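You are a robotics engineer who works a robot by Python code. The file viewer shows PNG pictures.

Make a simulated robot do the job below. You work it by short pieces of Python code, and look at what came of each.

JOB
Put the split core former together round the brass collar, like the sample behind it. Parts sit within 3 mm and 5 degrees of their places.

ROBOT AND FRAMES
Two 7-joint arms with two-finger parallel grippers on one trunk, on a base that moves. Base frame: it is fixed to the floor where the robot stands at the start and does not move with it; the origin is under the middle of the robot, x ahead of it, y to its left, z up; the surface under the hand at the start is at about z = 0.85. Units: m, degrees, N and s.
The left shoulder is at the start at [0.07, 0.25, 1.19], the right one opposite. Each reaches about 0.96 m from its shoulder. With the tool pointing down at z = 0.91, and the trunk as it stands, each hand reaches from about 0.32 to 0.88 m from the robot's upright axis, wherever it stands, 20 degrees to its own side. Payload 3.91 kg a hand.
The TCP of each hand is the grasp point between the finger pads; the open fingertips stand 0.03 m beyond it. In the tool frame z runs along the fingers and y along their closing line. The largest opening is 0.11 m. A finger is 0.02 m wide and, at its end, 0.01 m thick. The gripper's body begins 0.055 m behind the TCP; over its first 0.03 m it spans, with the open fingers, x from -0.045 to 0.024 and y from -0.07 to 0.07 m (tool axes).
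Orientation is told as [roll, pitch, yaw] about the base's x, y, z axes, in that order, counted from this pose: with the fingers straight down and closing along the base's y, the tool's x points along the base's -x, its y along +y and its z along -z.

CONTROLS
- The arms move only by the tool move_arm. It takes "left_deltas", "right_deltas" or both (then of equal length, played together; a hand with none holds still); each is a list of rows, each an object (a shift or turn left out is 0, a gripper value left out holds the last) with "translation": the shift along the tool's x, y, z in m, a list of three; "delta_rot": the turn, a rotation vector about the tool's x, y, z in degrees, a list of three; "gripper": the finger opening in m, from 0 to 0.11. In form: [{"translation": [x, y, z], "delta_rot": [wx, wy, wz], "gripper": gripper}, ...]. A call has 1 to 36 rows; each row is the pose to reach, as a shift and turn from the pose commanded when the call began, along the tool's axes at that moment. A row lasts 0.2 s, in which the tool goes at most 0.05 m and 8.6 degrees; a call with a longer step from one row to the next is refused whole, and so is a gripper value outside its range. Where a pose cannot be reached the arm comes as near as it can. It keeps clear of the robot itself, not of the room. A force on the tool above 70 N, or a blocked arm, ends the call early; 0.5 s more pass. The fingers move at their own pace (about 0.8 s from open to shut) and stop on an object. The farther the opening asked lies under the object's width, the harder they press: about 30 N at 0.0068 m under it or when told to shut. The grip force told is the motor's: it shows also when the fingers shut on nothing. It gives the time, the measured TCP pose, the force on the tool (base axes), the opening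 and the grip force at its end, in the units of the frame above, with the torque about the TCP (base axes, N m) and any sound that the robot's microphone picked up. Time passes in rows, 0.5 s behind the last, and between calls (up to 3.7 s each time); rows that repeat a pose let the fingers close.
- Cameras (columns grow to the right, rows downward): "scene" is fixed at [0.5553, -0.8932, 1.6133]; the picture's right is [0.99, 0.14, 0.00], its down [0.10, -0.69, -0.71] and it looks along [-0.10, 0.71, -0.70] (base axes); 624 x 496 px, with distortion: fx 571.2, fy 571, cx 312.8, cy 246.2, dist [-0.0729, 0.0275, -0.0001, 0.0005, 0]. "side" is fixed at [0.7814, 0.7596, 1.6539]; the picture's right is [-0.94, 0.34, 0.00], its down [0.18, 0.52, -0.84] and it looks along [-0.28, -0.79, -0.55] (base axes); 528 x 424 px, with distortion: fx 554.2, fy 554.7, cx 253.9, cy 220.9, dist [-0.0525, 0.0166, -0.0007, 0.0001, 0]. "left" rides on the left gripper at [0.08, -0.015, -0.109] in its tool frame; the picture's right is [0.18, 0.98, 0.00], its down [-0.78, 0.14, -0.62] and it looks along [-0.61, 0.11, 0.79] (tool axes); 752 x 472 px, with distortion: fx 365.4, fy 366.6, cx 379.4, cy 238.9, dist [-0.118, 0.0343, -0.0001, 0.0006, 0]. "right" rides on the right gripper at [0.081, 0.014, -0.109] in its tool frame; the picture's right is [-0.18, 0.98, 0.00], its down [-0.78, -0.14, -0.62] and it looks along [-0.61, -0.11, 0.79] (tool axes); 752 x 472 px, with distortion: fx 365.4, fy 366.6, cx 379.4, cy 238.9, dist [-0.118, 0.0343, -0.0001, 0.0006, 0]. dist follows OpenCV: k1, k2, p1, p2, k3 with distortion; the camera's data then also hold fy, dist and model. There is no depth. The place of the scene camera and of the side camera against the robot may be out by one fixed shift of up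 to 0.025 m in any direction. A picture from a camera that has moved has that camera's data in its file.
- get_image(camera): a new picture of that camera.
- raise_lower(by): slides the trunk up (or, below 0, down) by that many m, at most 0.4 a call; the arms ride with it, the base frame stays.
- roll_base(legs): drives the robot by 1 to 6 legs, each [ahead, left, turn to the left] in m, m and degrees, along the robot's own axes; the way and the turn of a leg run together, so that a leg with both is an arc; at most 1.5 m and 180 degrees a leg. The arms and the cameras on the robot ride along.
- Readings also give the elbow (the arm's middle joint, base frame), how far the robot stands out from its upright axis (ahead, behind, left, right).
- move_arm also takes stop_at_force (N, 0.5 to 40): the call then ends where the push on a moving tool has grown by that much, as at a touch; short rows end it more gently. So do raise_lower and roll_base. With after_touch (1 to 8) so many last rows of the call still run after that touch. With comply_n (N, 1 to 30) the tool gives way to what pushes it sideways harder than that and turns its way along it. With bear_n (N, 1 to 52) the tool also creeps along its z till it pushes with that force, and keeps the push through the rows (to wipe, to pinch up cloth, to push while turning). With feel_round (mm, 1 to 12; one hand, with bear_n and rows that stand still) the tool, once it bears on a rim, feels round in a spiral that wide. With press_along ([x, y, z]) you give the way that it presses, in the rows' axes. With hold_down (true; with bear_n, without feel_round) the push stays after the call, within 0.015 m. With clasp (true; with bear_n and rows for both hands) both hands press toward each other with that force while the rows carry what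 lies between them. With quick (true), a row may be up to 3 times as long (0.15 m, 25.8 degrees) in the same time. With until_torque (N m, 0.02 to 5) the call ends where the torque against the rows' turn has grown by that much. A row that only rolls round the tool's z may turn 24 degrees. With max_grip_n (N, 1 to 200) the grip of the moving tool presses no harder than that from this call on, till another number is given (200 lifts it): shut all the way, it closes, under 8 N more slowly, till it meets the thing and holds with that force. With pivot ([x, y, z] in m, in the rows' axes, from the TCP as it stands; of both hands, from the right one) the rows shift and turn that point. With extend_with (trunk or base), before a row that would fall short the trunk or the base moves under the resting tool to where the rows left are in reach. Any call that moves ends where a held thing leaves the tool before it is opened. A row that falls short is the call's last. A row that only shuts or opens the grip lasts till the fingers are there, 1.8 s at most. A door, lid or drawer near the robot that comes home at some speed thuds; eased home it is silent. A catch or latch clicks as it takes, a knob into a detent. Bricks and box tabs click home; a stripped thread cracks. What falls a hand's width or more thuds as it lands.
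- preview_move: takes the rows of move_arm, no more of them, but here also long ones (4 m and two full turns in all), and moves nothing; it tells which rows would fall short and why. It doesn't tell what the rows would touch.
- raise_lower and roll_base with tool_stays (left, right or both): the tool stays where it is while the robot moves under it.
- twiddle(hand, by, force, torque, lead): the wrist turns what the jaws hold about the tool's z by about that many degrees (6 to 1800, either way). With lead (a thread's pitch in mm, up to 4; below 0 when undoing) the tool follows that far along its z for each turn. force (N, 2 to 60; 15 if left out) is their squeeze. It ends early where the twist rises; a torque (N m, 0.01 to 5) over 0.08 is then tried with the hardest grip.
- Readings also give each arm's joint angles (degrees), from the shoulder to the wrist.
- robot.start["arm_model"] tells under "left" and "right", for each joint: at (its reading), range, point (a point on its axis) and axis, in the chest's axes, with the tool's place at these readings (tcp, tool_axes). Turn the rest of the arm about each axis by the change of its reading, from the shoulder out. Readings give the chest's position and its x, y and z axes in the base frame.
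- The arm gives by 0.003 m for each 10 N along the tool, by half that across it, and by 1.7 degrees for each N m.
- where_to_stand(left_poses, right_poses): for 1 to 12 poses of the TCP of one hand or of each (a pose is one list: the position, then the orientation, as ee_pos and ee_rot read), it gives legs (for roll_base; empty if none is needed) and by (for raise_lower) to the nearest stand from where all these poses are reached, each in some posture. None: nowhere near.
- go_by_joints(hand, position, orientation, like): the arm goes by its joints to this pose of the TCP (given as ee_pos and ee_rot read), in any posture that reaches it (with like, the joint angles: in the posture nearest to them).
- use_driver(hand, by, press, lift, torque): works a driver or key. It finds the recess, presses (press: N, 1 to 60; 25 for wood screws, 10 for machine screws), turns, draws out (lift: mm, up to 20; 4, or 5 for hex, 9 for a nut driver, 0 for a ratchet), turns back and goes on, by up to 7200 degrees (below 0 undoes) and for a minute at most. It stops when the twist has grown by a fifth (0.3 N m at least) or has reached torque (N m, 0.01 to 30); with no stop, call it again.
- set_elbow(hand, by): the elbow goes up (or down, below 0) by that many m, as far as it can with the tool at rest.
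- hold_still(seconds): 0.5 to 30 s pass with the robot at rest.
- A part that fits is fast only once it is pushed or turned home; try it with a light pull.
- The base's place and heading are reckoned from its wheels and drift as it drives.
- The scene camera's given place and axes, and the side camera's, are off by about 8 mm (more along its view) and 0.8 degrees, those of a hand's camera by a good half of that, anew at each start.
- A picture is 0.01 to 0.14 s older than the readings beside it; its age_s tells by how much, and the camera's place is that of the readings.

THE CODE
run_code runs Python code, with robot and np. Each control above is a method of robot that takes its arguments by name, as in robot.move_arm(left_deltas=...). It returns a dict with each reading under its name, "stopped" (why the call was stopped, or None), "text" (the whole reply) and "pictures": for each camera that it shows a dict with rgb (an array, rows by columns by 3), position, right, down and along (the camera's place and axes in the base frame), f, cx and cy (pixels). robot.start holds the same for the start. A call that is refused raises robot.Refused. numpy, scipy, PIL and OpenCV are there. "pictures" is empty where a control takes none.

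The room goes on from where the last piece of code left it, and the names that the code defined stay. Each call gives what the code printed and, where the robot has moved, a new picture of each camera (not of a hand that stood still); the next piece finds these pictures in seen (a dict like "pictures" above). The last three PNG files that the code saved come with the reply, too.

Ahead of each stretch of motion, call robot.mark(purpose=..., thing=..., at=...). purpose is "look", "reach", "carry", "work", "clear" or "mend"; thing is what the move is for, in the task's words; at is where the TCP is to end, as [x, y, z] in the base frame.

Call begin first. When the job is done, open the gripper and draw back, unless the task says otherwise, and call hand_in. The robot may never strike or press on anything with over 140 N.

Request:
begin()

```text
The code runs in /workdir/runs/start0.
t: 0.0
left_ee_pos: [0.5015, -0.024, 1.1874]
left_ee_rot: [0.1, 0.1, 0.0]
left_ft_force: [0.2, 0.3, 0.5]
left_wrist_torque: [0.02, -0.01, -0.04]
left_gripper_width: 0.1102
left_grasp_force: 0.1
left_joint angles: [98.6, 13.4, -71.3, 97.0, -78.7, 109.2, -93.1]
left_elbow: [0.4594, 0.3233, 1.2558]
right_ee_pos: [0.3892, -0.411, 1.1076]
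right_ee_rot: [-0.1, 0.1, 0.0]
right_ft_force: [-0.5, -0.6, 0.3]
right_wrist_torque: [-0.01, -0.01, 0.01]
right_gripper_width: 0.11
right_grasp_force: 0.1
right_joint angles: [43.2, 78.4, -18.3, 128.9, -80.4, 115.0, -132.9]
right_elbow: [0.1447, -0.6423, 1.1408]
trunk travel left (down, up): [-0.625, 0.315]
robot x, y, heading: [-0.006, 0.0001, 0.0]
stands out: [0.547, 0.29, 0.392, 0.724]
chest position: [0.0032, -0.0027, 1.1898]
chest axes: [[1.0, 0.0, -0.0033], [0.0, 1.0, 0.0016], [0.0033, -0.0016, 1.0]]
at 0 s; pictures: scene, right, left, side
```

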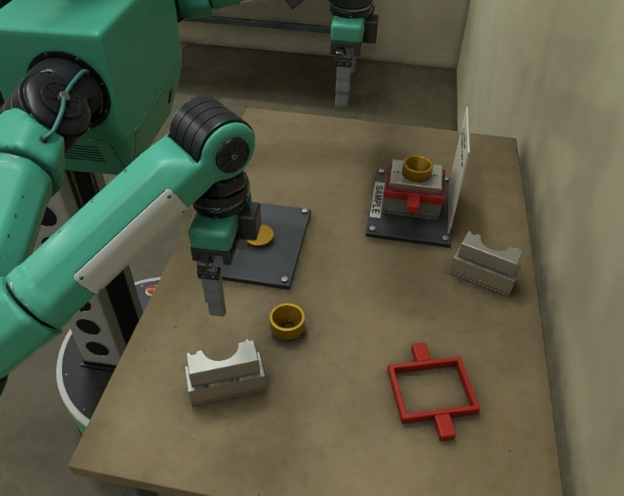

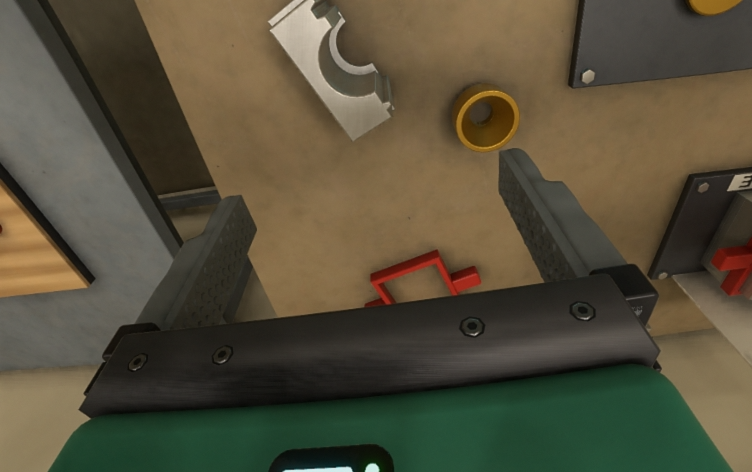

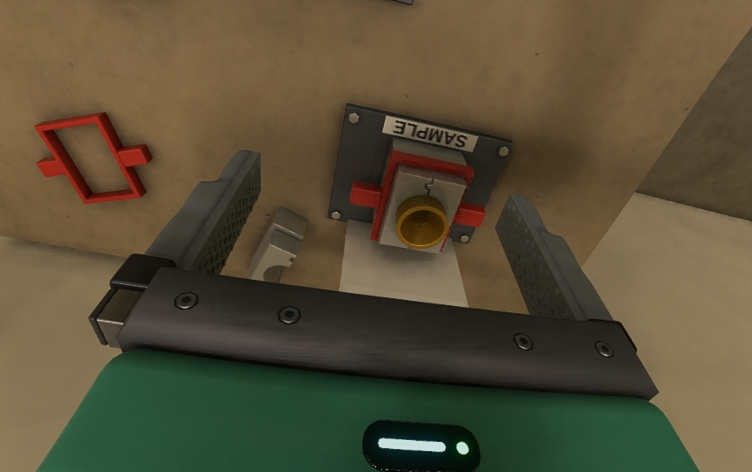

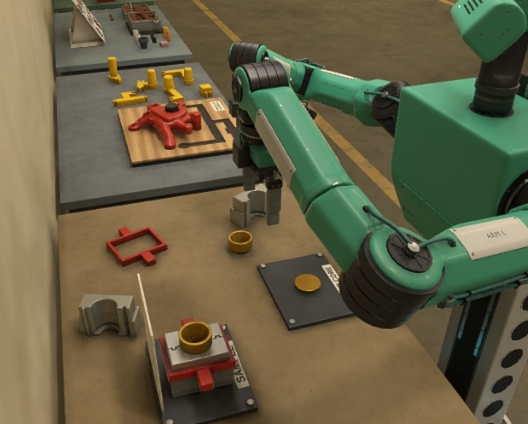

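```python
import numpy as np, cv2
from PIL import Image
print(robot.start.keys())
P=robot.start['pictures']
for k,v in P.items():
    print(k,{a:(b if a!='rgb' else b.shape) for a,b in v.items()})
def crop(pic,x0,y0,x1,y1,s,name):
    im=pic['rgb'] if isinstance(pic,dict) else pic
    c=cv2.resize(np.ascontiguousarray(im[y0:y1,x0:x1]),None,fx=s,fy=s,interpolation=cv2.INTER_CUBIC)
    Image.fromarray(c).save(name)
crop(P['scene'],340,90,560,310,5,'a.png')
crop(P['left'],300,80,540,320,5,'b.png')
crop(P['side'],60,170,360,424,4,'c.png')
print(robot.start['arm_model'])
```

```text
dict_keys(['stopped', 'text', 't', 'left_ee_pos', 'left_ee_rot', 'left_ft_force', 'left_wrist_torque', 'left_gripper_width', 'left_grasp_force', 'left_joint angles', 'left_elbow', 'right_ee_pos', 'right_ee_rot', 'right_ft_force', 'right_wrist_torque', 'right_gripper_width', 'right_grasp_force', 'right_joint angles', 'right_elbow', 'trunk travel left (down, up)', 'robot x, y, heading', 'stands out', 'chest position', 'chest axes', 'pictures', 'arm_model'])
scene {'position': array([ 0.5553, -0.8932,  1.6133]), 'right': array([0.9905, 0.1373, 0.    ]), 'down': array([ 0.0963, -0.6944, -0.7131]), 'along': array([-0.0979,  0.7063, -0.7011]), 'f': 571.2, 'cx': 312.8, 'cy': 246.2, 'fy': 571.0, 'dist': array([-0.0729,  0.0275, -0.0001,  0.0005,  0.    ]), 'model': 'radial', 'age_s': 0.095, 'rgb': (496, 624, 3)}
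right {'position': array([ 0.3081, -0.3975,  1.2167]), 'right': array([0.1774, 0.9841, 0.0011]), 'down': array([ 0.7764, -0.1406,  0.6143]), 'along': array([ 0.6047, -0.1082, -0.789 ]), 'f': 365.4, 'cx': 379.4, 'cy': 238.9, 'fy': 366.6, 'dist': array([-1.18e-01,  3.43e-02, -1.00e-04,  6.00e-04,  0.00e+00]), 'model': 'radial', 'age_s': 0.117, 'rgb': (472, 752, 3)}
left {'position': array([ 0.4191, -0.0405,  1.2969]), 'right': array([-1.784e-01,  9.840e-01,  5.000e-04]), 'down': array([0.7762, 0.1404, 0.6147]), 'along': array([ 0.6048,  0.11  , -0.7888]), 'f': 365.4, 'cx': 379.4, 'cy': 238.9, 'fy': 366.6, 'dist': array([-1.18e-01,  3.43e-02, -1.00e-04,  6.00e-04,  0.00e+00]), 'model': 'radial', 'age_s': 0.1, 'rgb': (472, 752, 3)}
side {'position': array([0.7814, 0.7596, 1.6539]), 'right': array([-0.9415,  0.3369,  0.    ]), 'down': array([ 0.1849,  0.5166, -0.836 ]), 'along': array([-0.2816, -0.7871, -0.5487]), 'f': 554.2, 'cx': 253.9, 'cy': 220.9, 'fy': 554.7, 'dist': array([-0.0525,  0.0166, -0.0007,  0.0001,  0.    ]), 'model': 'radial', 'age_s': 0.117, 'rgb': (424, 528, 3)}
{'left': {'at': [98.6, 13.36, -71.3, 97.02, -78.71, 109.19, -93.06], 'range': [[-66.0, 170.0], [-23.0, 147.0], [-147.0, 147.0], [2.0, 144.0], [-164.0, 164.0], [-115.0, 115.0], [-172.0, 172.0]], 'point': [[0.0661, 0.1764, 0.0003], [0.0661, 0.252, 0.0001], [0.1815, 0.2797, 0.0179], [0.454, 0.3261, 0.0665], [0.4793, 0.2168, 0.1095], [0.4915, -0.0203, 0.1927], [0.4918, -0.0204, 0.1377]], 'axis': [[0.0, -1.0, 0.0016], [-0.1528, 0.0016, 0.9883], [-0.9615, -0.2313, -0.1483], [0.2179, -0.3134, -0.9243], [-0.0486, 0.9424, -0.331], [0.9986, 0.0534, 0.0055], [-0.0056, 0.0022, 1.0]], 'slides': [False, False, False, False, False, False, False], 'tcp': [0.4926, -0.0207, 0.0027], 'tool_axes': [[-1.0, 0.0, -0.0056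], [0.0, 1.0, -0.0022], [0.0056, -0.0022, -1.0]]}, 'right': {'at': [43.19, 78.39, -18.32, 128.91, -80.43, 114.98, -132.91], 'range': [[-66.0, 170.0], [-23.0, 147.0], [-147.0, 147.0], [2.0, 144.0], [-164.0, 164.0], [-115.0, 115.0], [-172.0, 172.0]], 'point': [[0.0661, -0.1724, 0.0008], [0.0661, -0.248, 0.001], [0.0827, -0.3656, -0.0164], [0.1394, -0.6387, -0.0484], [0.2256, -0.5744, 0.005], [0.3803, -0.407, 0.1117], [0.3806, -0.4071, 0.0567]], 'axis': [[0.0, -1.0, 0.0016], [-0.7268, -0.0011, -0.6869], [0.1383, -0.9798, -0.1447], [-0.4102, -0.1896, 0.8921], [0.6146, 0.6652, 0.424], [-0.7326, 0.6806, -0.0059], [0.0056, -0.0025, -1.0]], 'slides': [False, False, False, False, False, False, False], 'tcp': [0.3813, -0.4075, -0.0783], 'tool_axes': [[-1.0, -0.0003, -0.0056], [-0.0003, 1.0, -0.0025], [0.0056, -0.0025, -1.0]]}}
at 0 s; pictures: a.png, b.png, c.png
```

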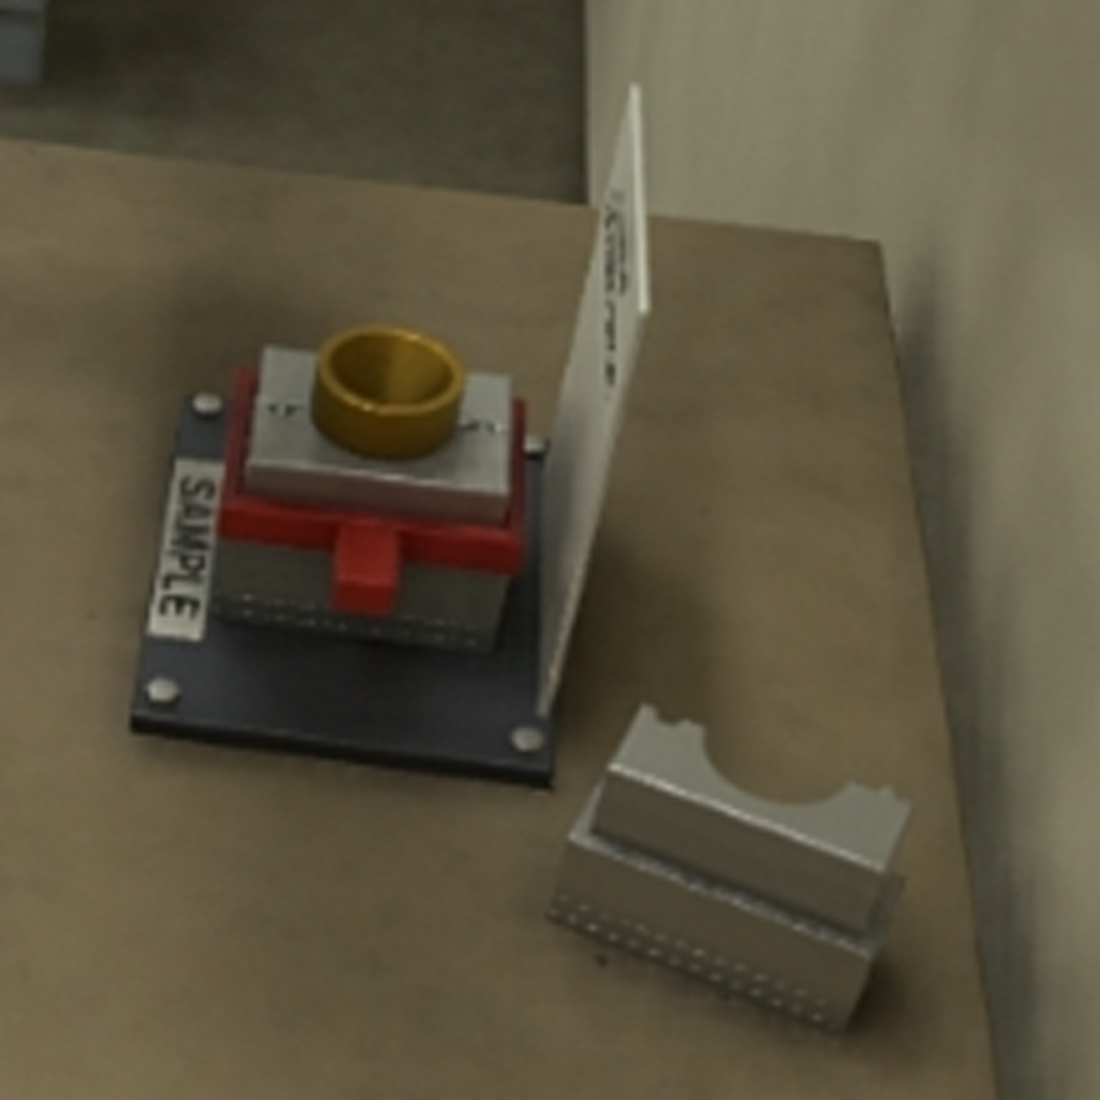

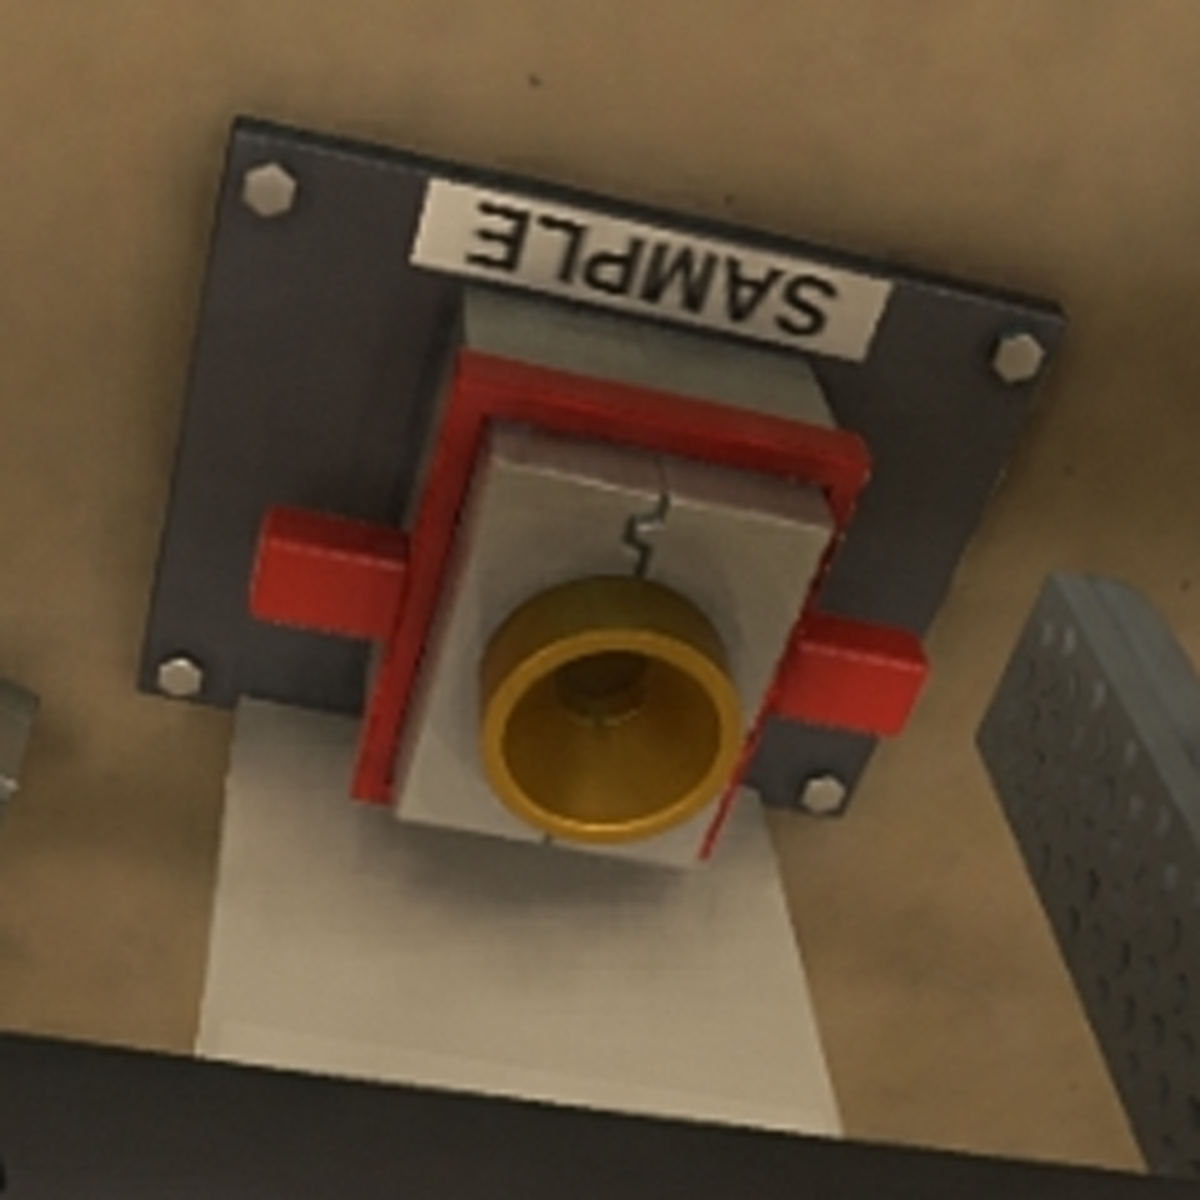

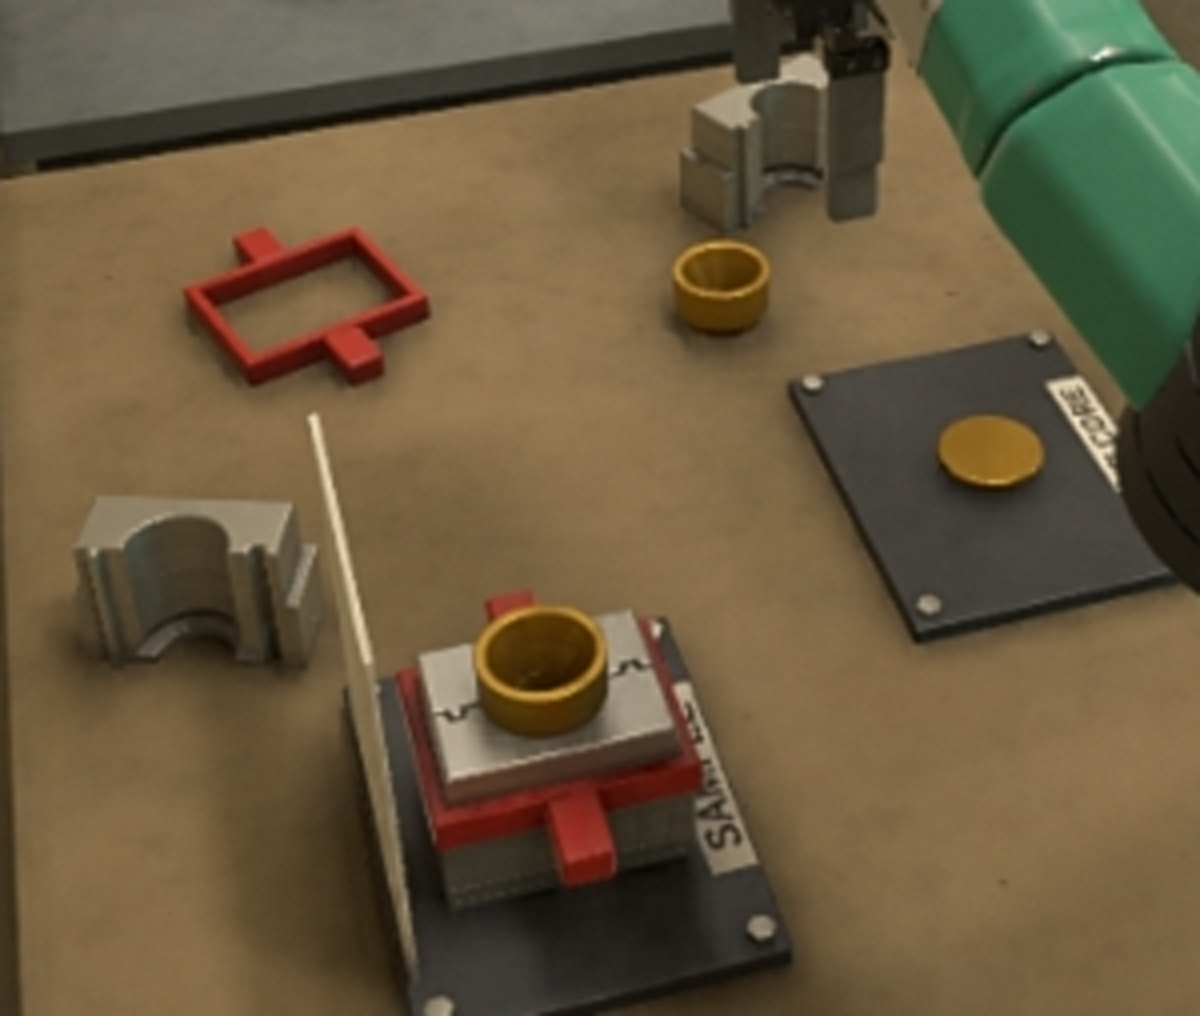

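```python
def grab(cam,n=8):
    ims=[];p=None
    for i in range(n):
        r=robot.get_image(camera=cam)
        p=r['pictures'][cam]; ims.append(p['rgb'].astype(np.float32))
    p=dict(p); p['rgb']=np.clip(np.mean(ims,0)+0.5,0,255).astype(np.uint8)
    return p
def KD(p):
    return np.array([[p['f'],0,p['cx']],[0,p['fy'],p['cy']],[0,0,1.]]),np.array(p['dist'],float)
def Rc(p):
    R=np.array([p['right'],p['down'],p['along']],float)
    u,s,vt=np.linalg.svd(R); return u@vt
def proj(p,X):
    X=np.atleast_2d(np.array(X,float)); K,D=KD(p)
    Xc=(X-p['position'])@Rc(p).T
    x=Xc[:,0]/Xc[:,2];y=Xc[:,1]/Xc[:,2];r2=x*x+y*y
    k=1+D[0]*r2+D[1]*r2**2+D[4]*r2**3
    xd=x*k+2*D[2]*x*y+D[3]*(r2+2*x*x); yd=y*k+D[2]*(r2+2*y*y)+2*D[3]*x*y
    return np.stack([K[0,0]*xd+K[0,2],K[1,1]*yd+K[1,2]],1)
def ray(p,uv):
    K,D=KD(p); uv=np.atleast_2d(np.array(uv,float))
    n=cv2.undistortPointsIter(uv[:,None,:],K,D,None,None,(3,100,1e-10))[:,0]
    d=np.c_[n,np.ones(len(n))]@Rc(p)
    return d/np.linalg.norm(d,axis=1,keepdims=True)
def onz(p,uv,z):
    d=ray(p,uv); t=(z-p['position'][2])/d[:,2]
    return p['position']+d*t[:,None]
def tri(obs):
    A=np.zeros((3,3));b=np.zeros(3)
    for p,uv in obs:
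        d=ray(p,uv)[0];M=np.eye(3)-np.outer(d,d);A+=M;b+=M@p['position']
    X=np.linalg.solve(A,b)
    return X,[np.round(proj(p,X)[0]-uv,1) for p,uv in obs]
S0={c:grab(c) for c in ['scene','side','left','right']}
crop(S0['right'],250,0,550,200,5,'a.png')
crop(S0['scene'],160,180,340,420,5,'b.png')
crop(S0['side'],65,275,165,355,10,'c.png')
```

```text
at 0 s; pictures: a.png, b.png, c.png
```

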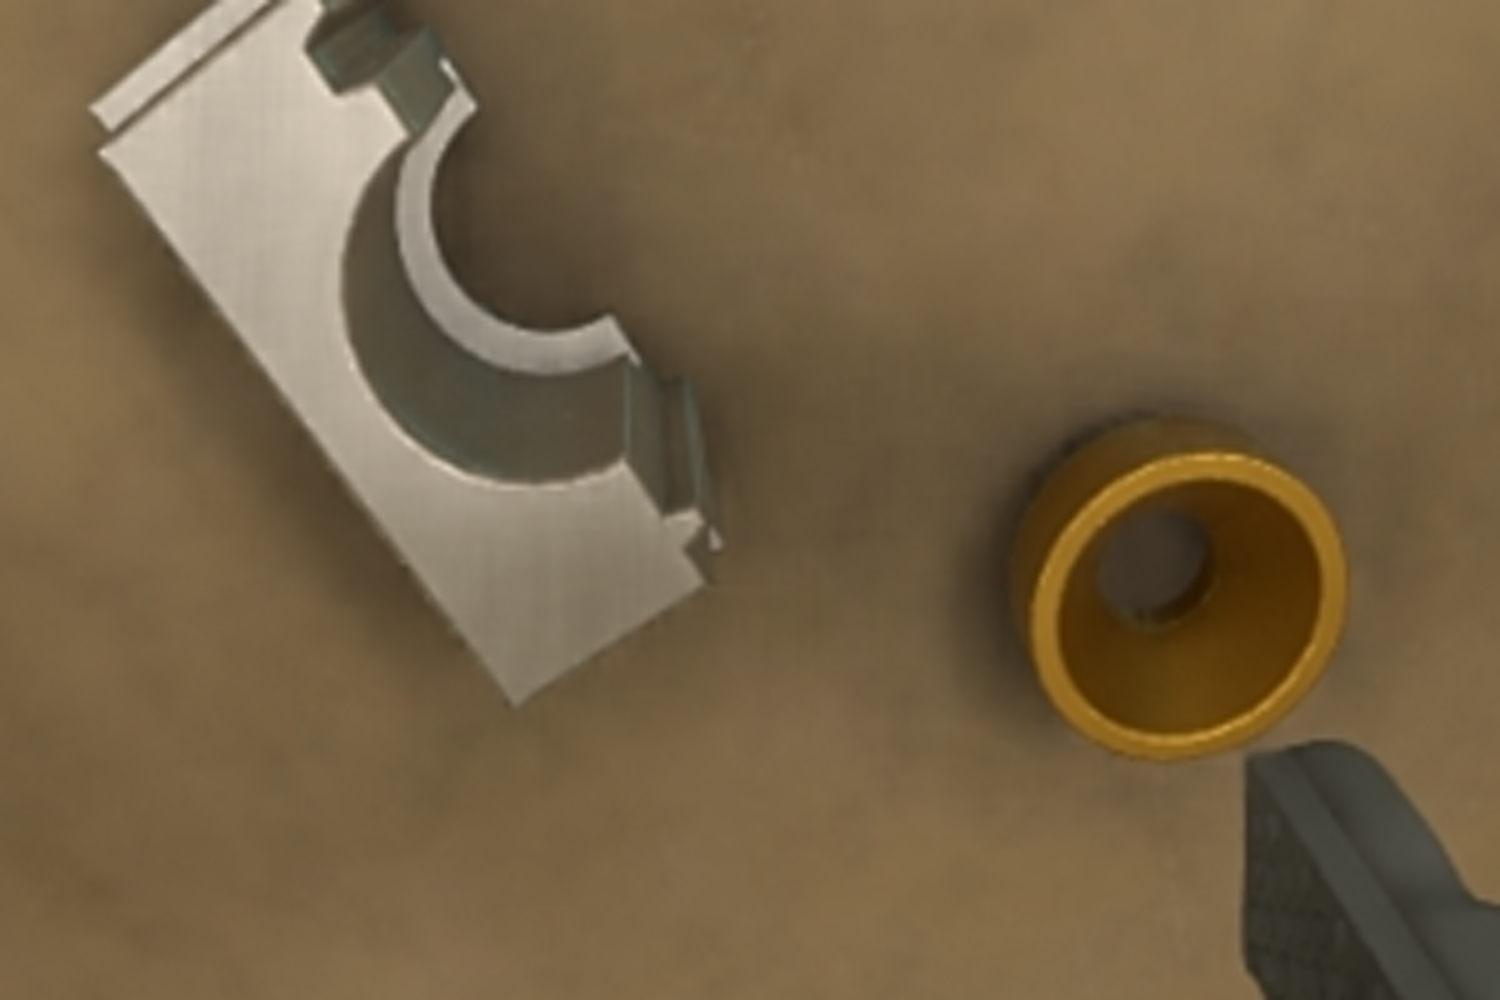

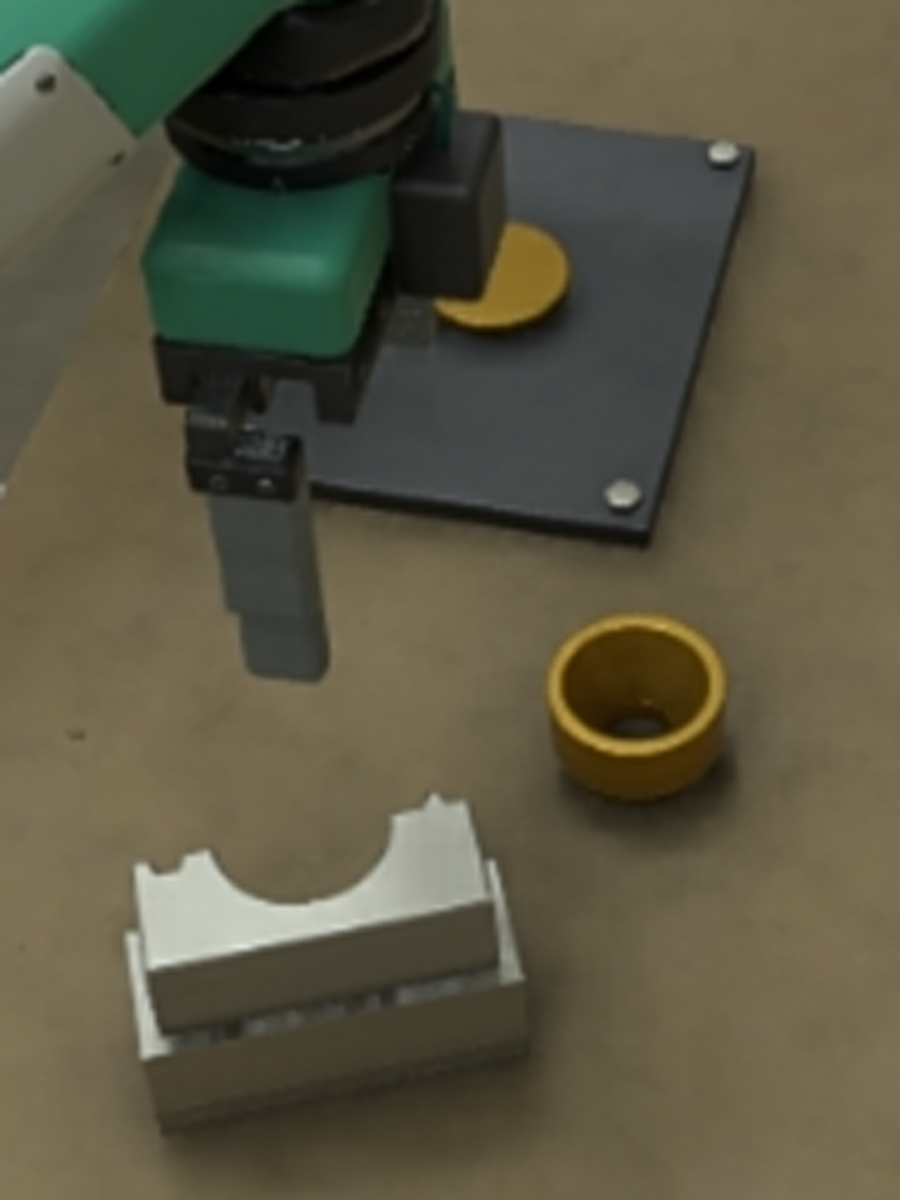

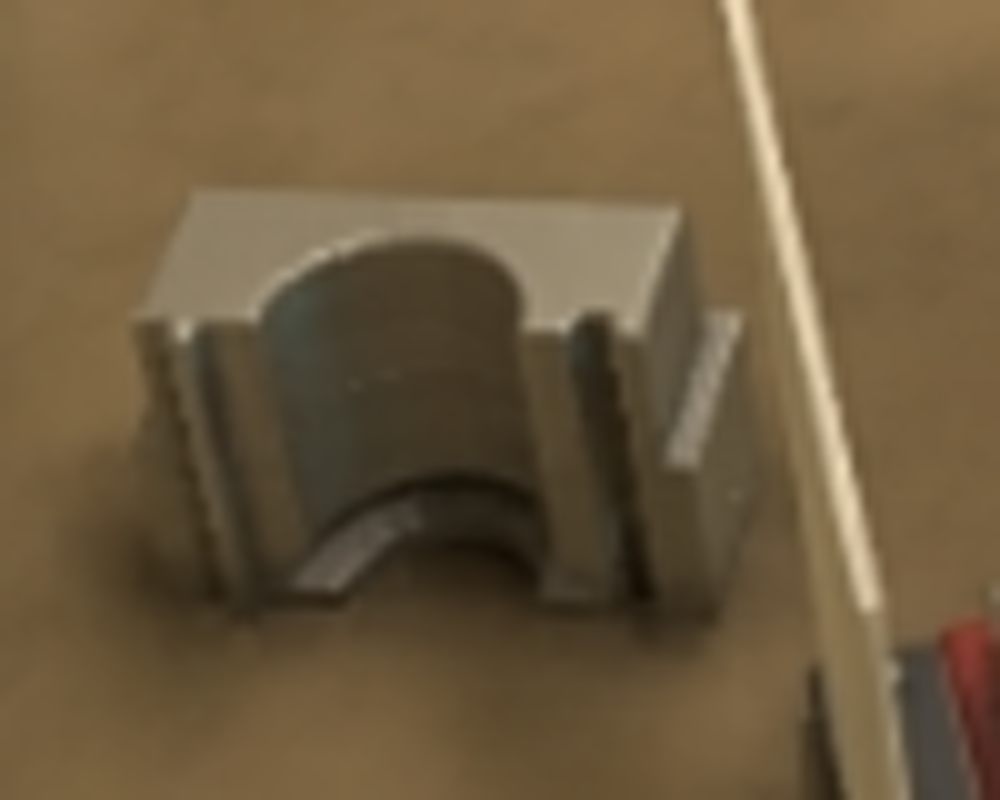

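```python
crop(S0['scene'],435,100,485,240,10,'a.png')
crop(S0['side'],250,240,370,340,8,'b.png')
crop(S0['left'],20,90,320,290,5,'c.png')
sc,sd,lf,rt=[S0[k] for k in ['scene','side','left','right']]
# sample plate bolts
print(tri([(sc,(340+207/5,90+404/5)),(lf,(300+1018/5,80+357/5)),(sd,(60+760/4,170+928/4))]))
print(tri([(sc,(340+162/5,90+690/5)),(lf,(300+270/5,80+189/5)),(sd,(60+657/4,170+628/4))]))
print(tri([(sc,(340+526/5,90+739/5)),(lf,(300+180/5,80+676/5))]))
print(tri([(sc,(340+535/5,90+446/5)),(lf,(300+823/5,80+794/5)),(sd,(60+439/4,170+1005/4))]))
# work plate
print(tri([(sc,(160+623/5,180+494/5)),(sd,(60+812/4,170+382/4)),(rt,(588,76))]))
print(tri([(sc,(160+722/5,180+153/5)),(sd,(60+929/4,170+604/4))]))
print('cup',tri([(sc,(160+637/5,180+685/5)),(sd,(60+722/4,170+270/4)),(rt,(250+1190/5,607/5))]))
print('sample cup',tri([(sc,(340+391/5,90+369/5)),(sd,(60+541/4,170+655/4)),(lf,(300+611/5,80+735/5))]))
```

```text
(array([0.57474329, 0.1517705 , 0.84635626]), [array([ 4.2, -3.7]), array([ -1.6, -11. ]), array([-1.8,  0.6])])
(array([ 0.56523546, -0.04555211,  0.84771355]), [array([ 3.9, -2.8]), array([  0. , -12.2]), array([-3.3,  0. ])])
(array([ 0.71236667, -0.05411192,  0.85139065]), [array([ 6.2, -4. ]), array([-2.1, -9.7])])
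(array([0.71941263, 0.14365829, 0.84843902]), [array([ 4.2, -5. ]), array([ -1.9, -10.9]), array([-2.6, -0.2])])
(array([ 0.41566178, -0.21076099,  0.85023078]), [array([ 3.5, -1.2]), array([-1.7, -1. ]), array([ -0.1, -10.5])])
(array([ 0.4173041 , -0.01689902,  0.84327966]), [array([0.4, 0.2]), array([ 0.4, -0.2])])
cup (array([ 0.43832296, -0.31345355,  0.87026763]), [array([ 3.4, -0.6]), array([-2.1, -1.5]), array([  1.1, -11.3])])
sample cup (array([0.64360625, 0.0503854 , 0.94632775]), [array([ 4.3, -4.1]), array([-2.6, -0.8]), array([ -0.3, -12.8])])
at 0 s; pictures: a.png, b.png, c.png
```

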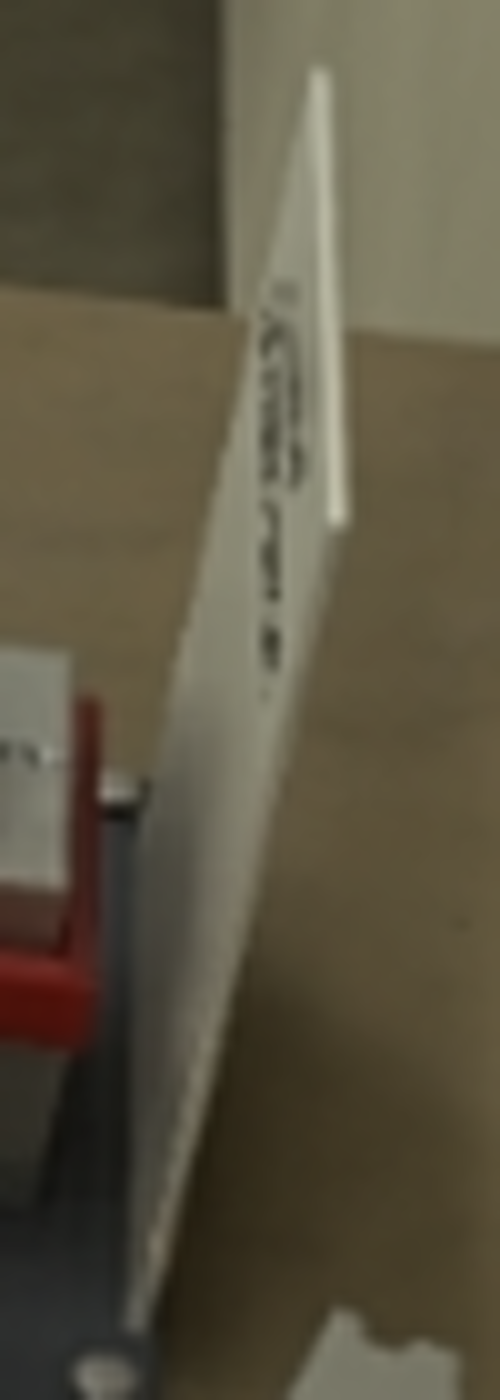

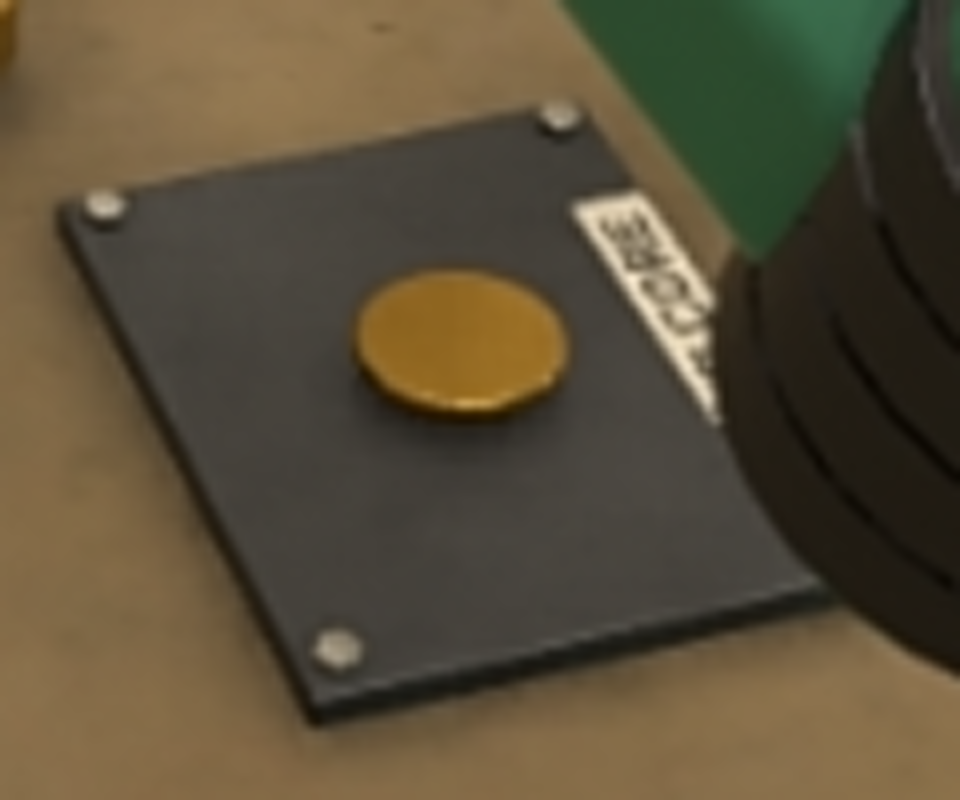

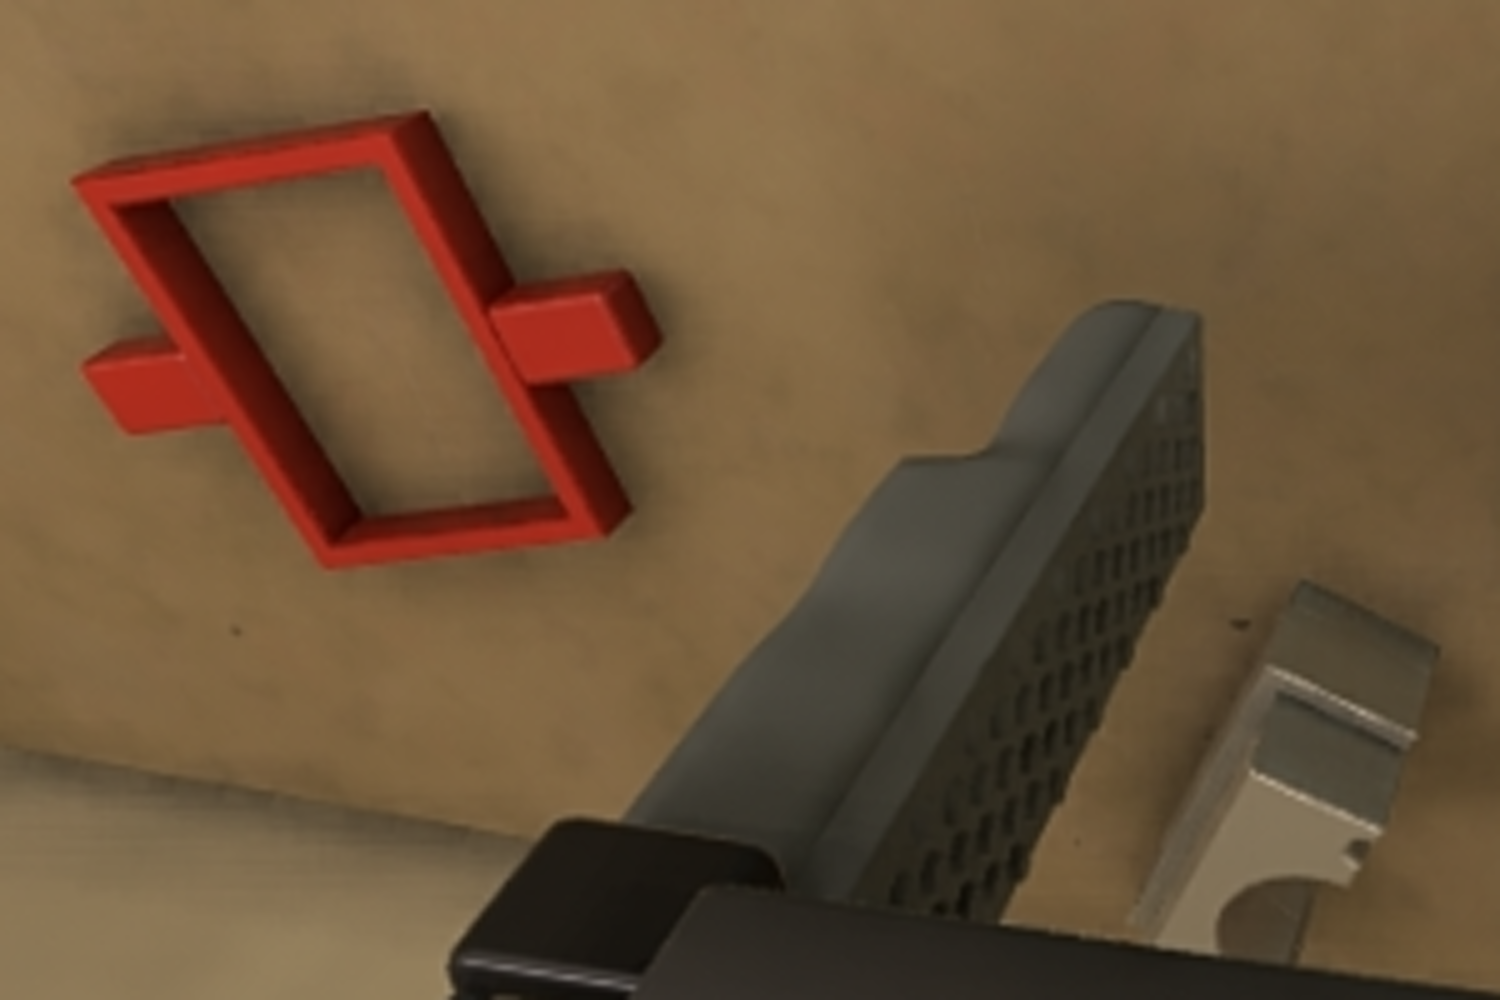

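```python
crop(sc,375,330,495,450,9,'a.png')
crop(sd,95,215,185,275,12,'b.png')
crop(sc,440,220,540,305,11,'c.png')
```

```text
at 0 s; pictures: a.png, b.png, c.png
```

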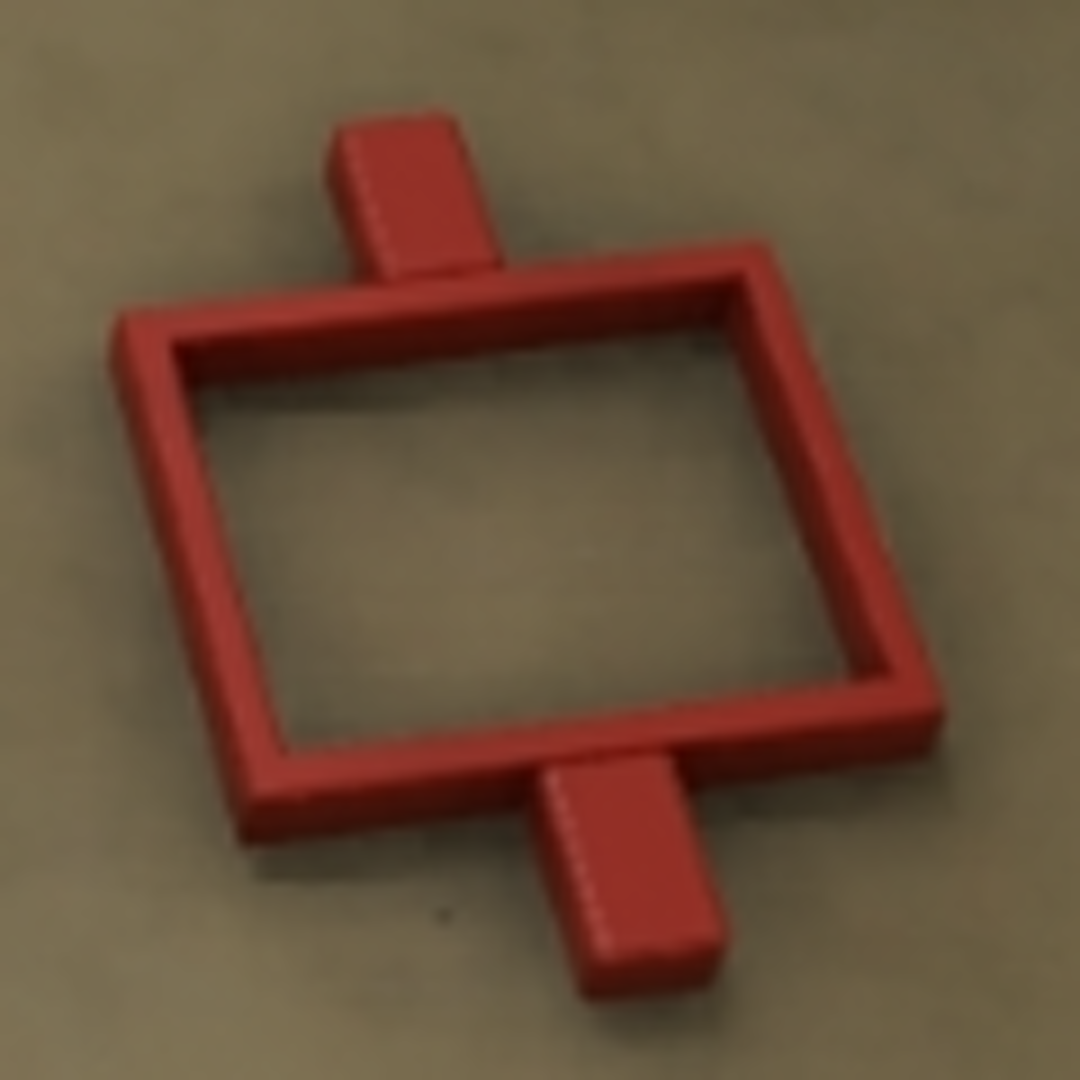

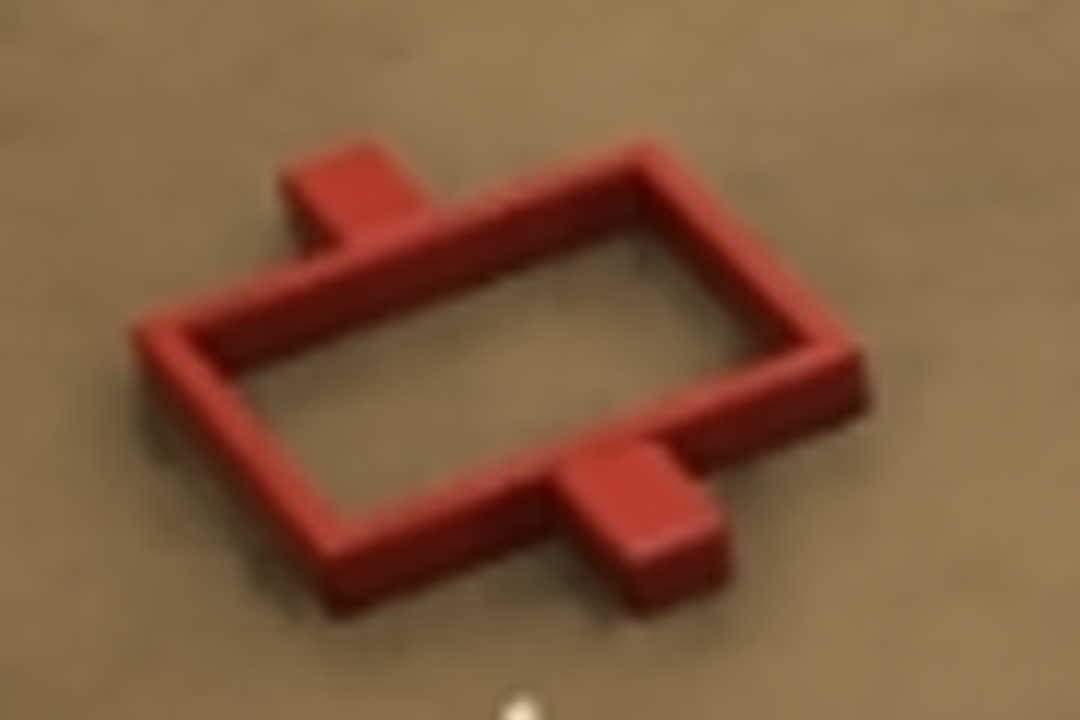

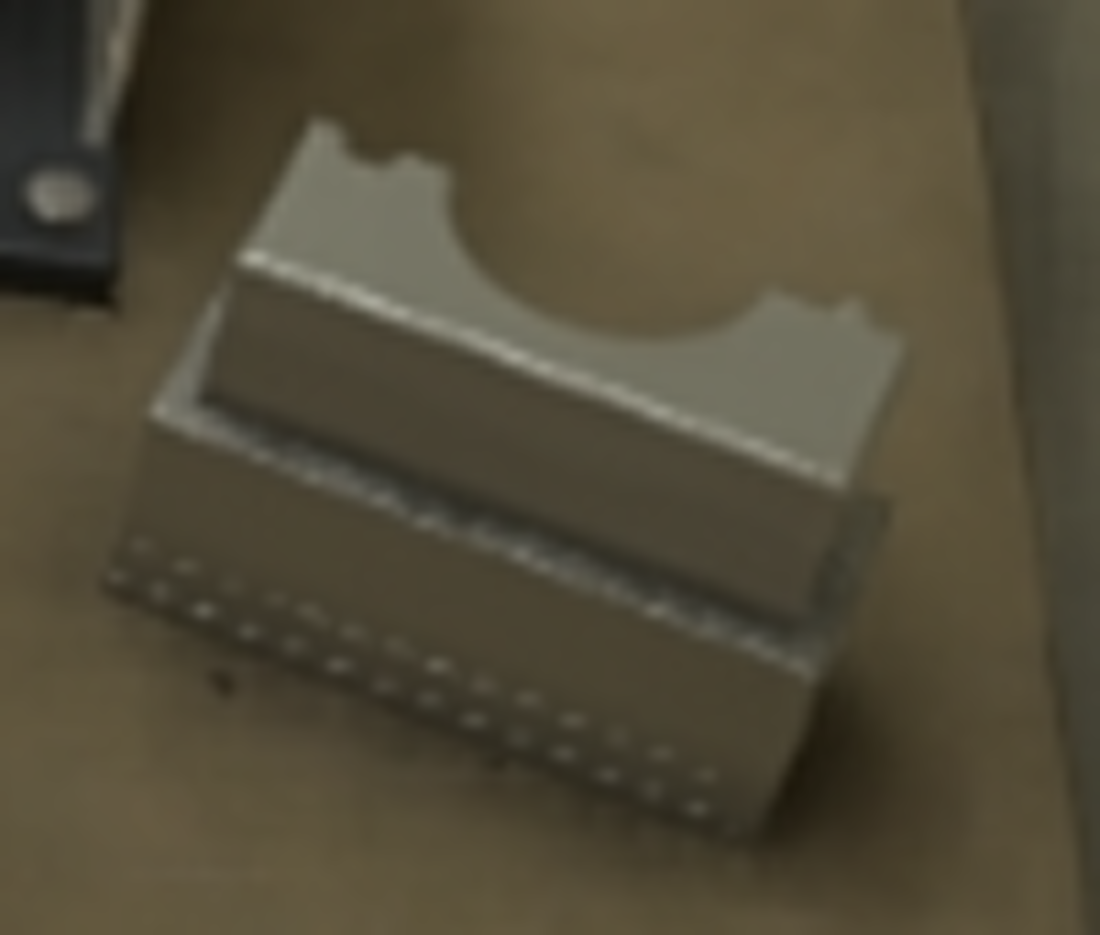

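```python
crop(sd,145,305,265,424,9,'a.png')
crop(sc,360,145,470,255,10,'b.png')
crop(rt,540,0,752,300,4,'c.png')
```

```text
at 0 s; pictures: a.png, b.png, c.png
```

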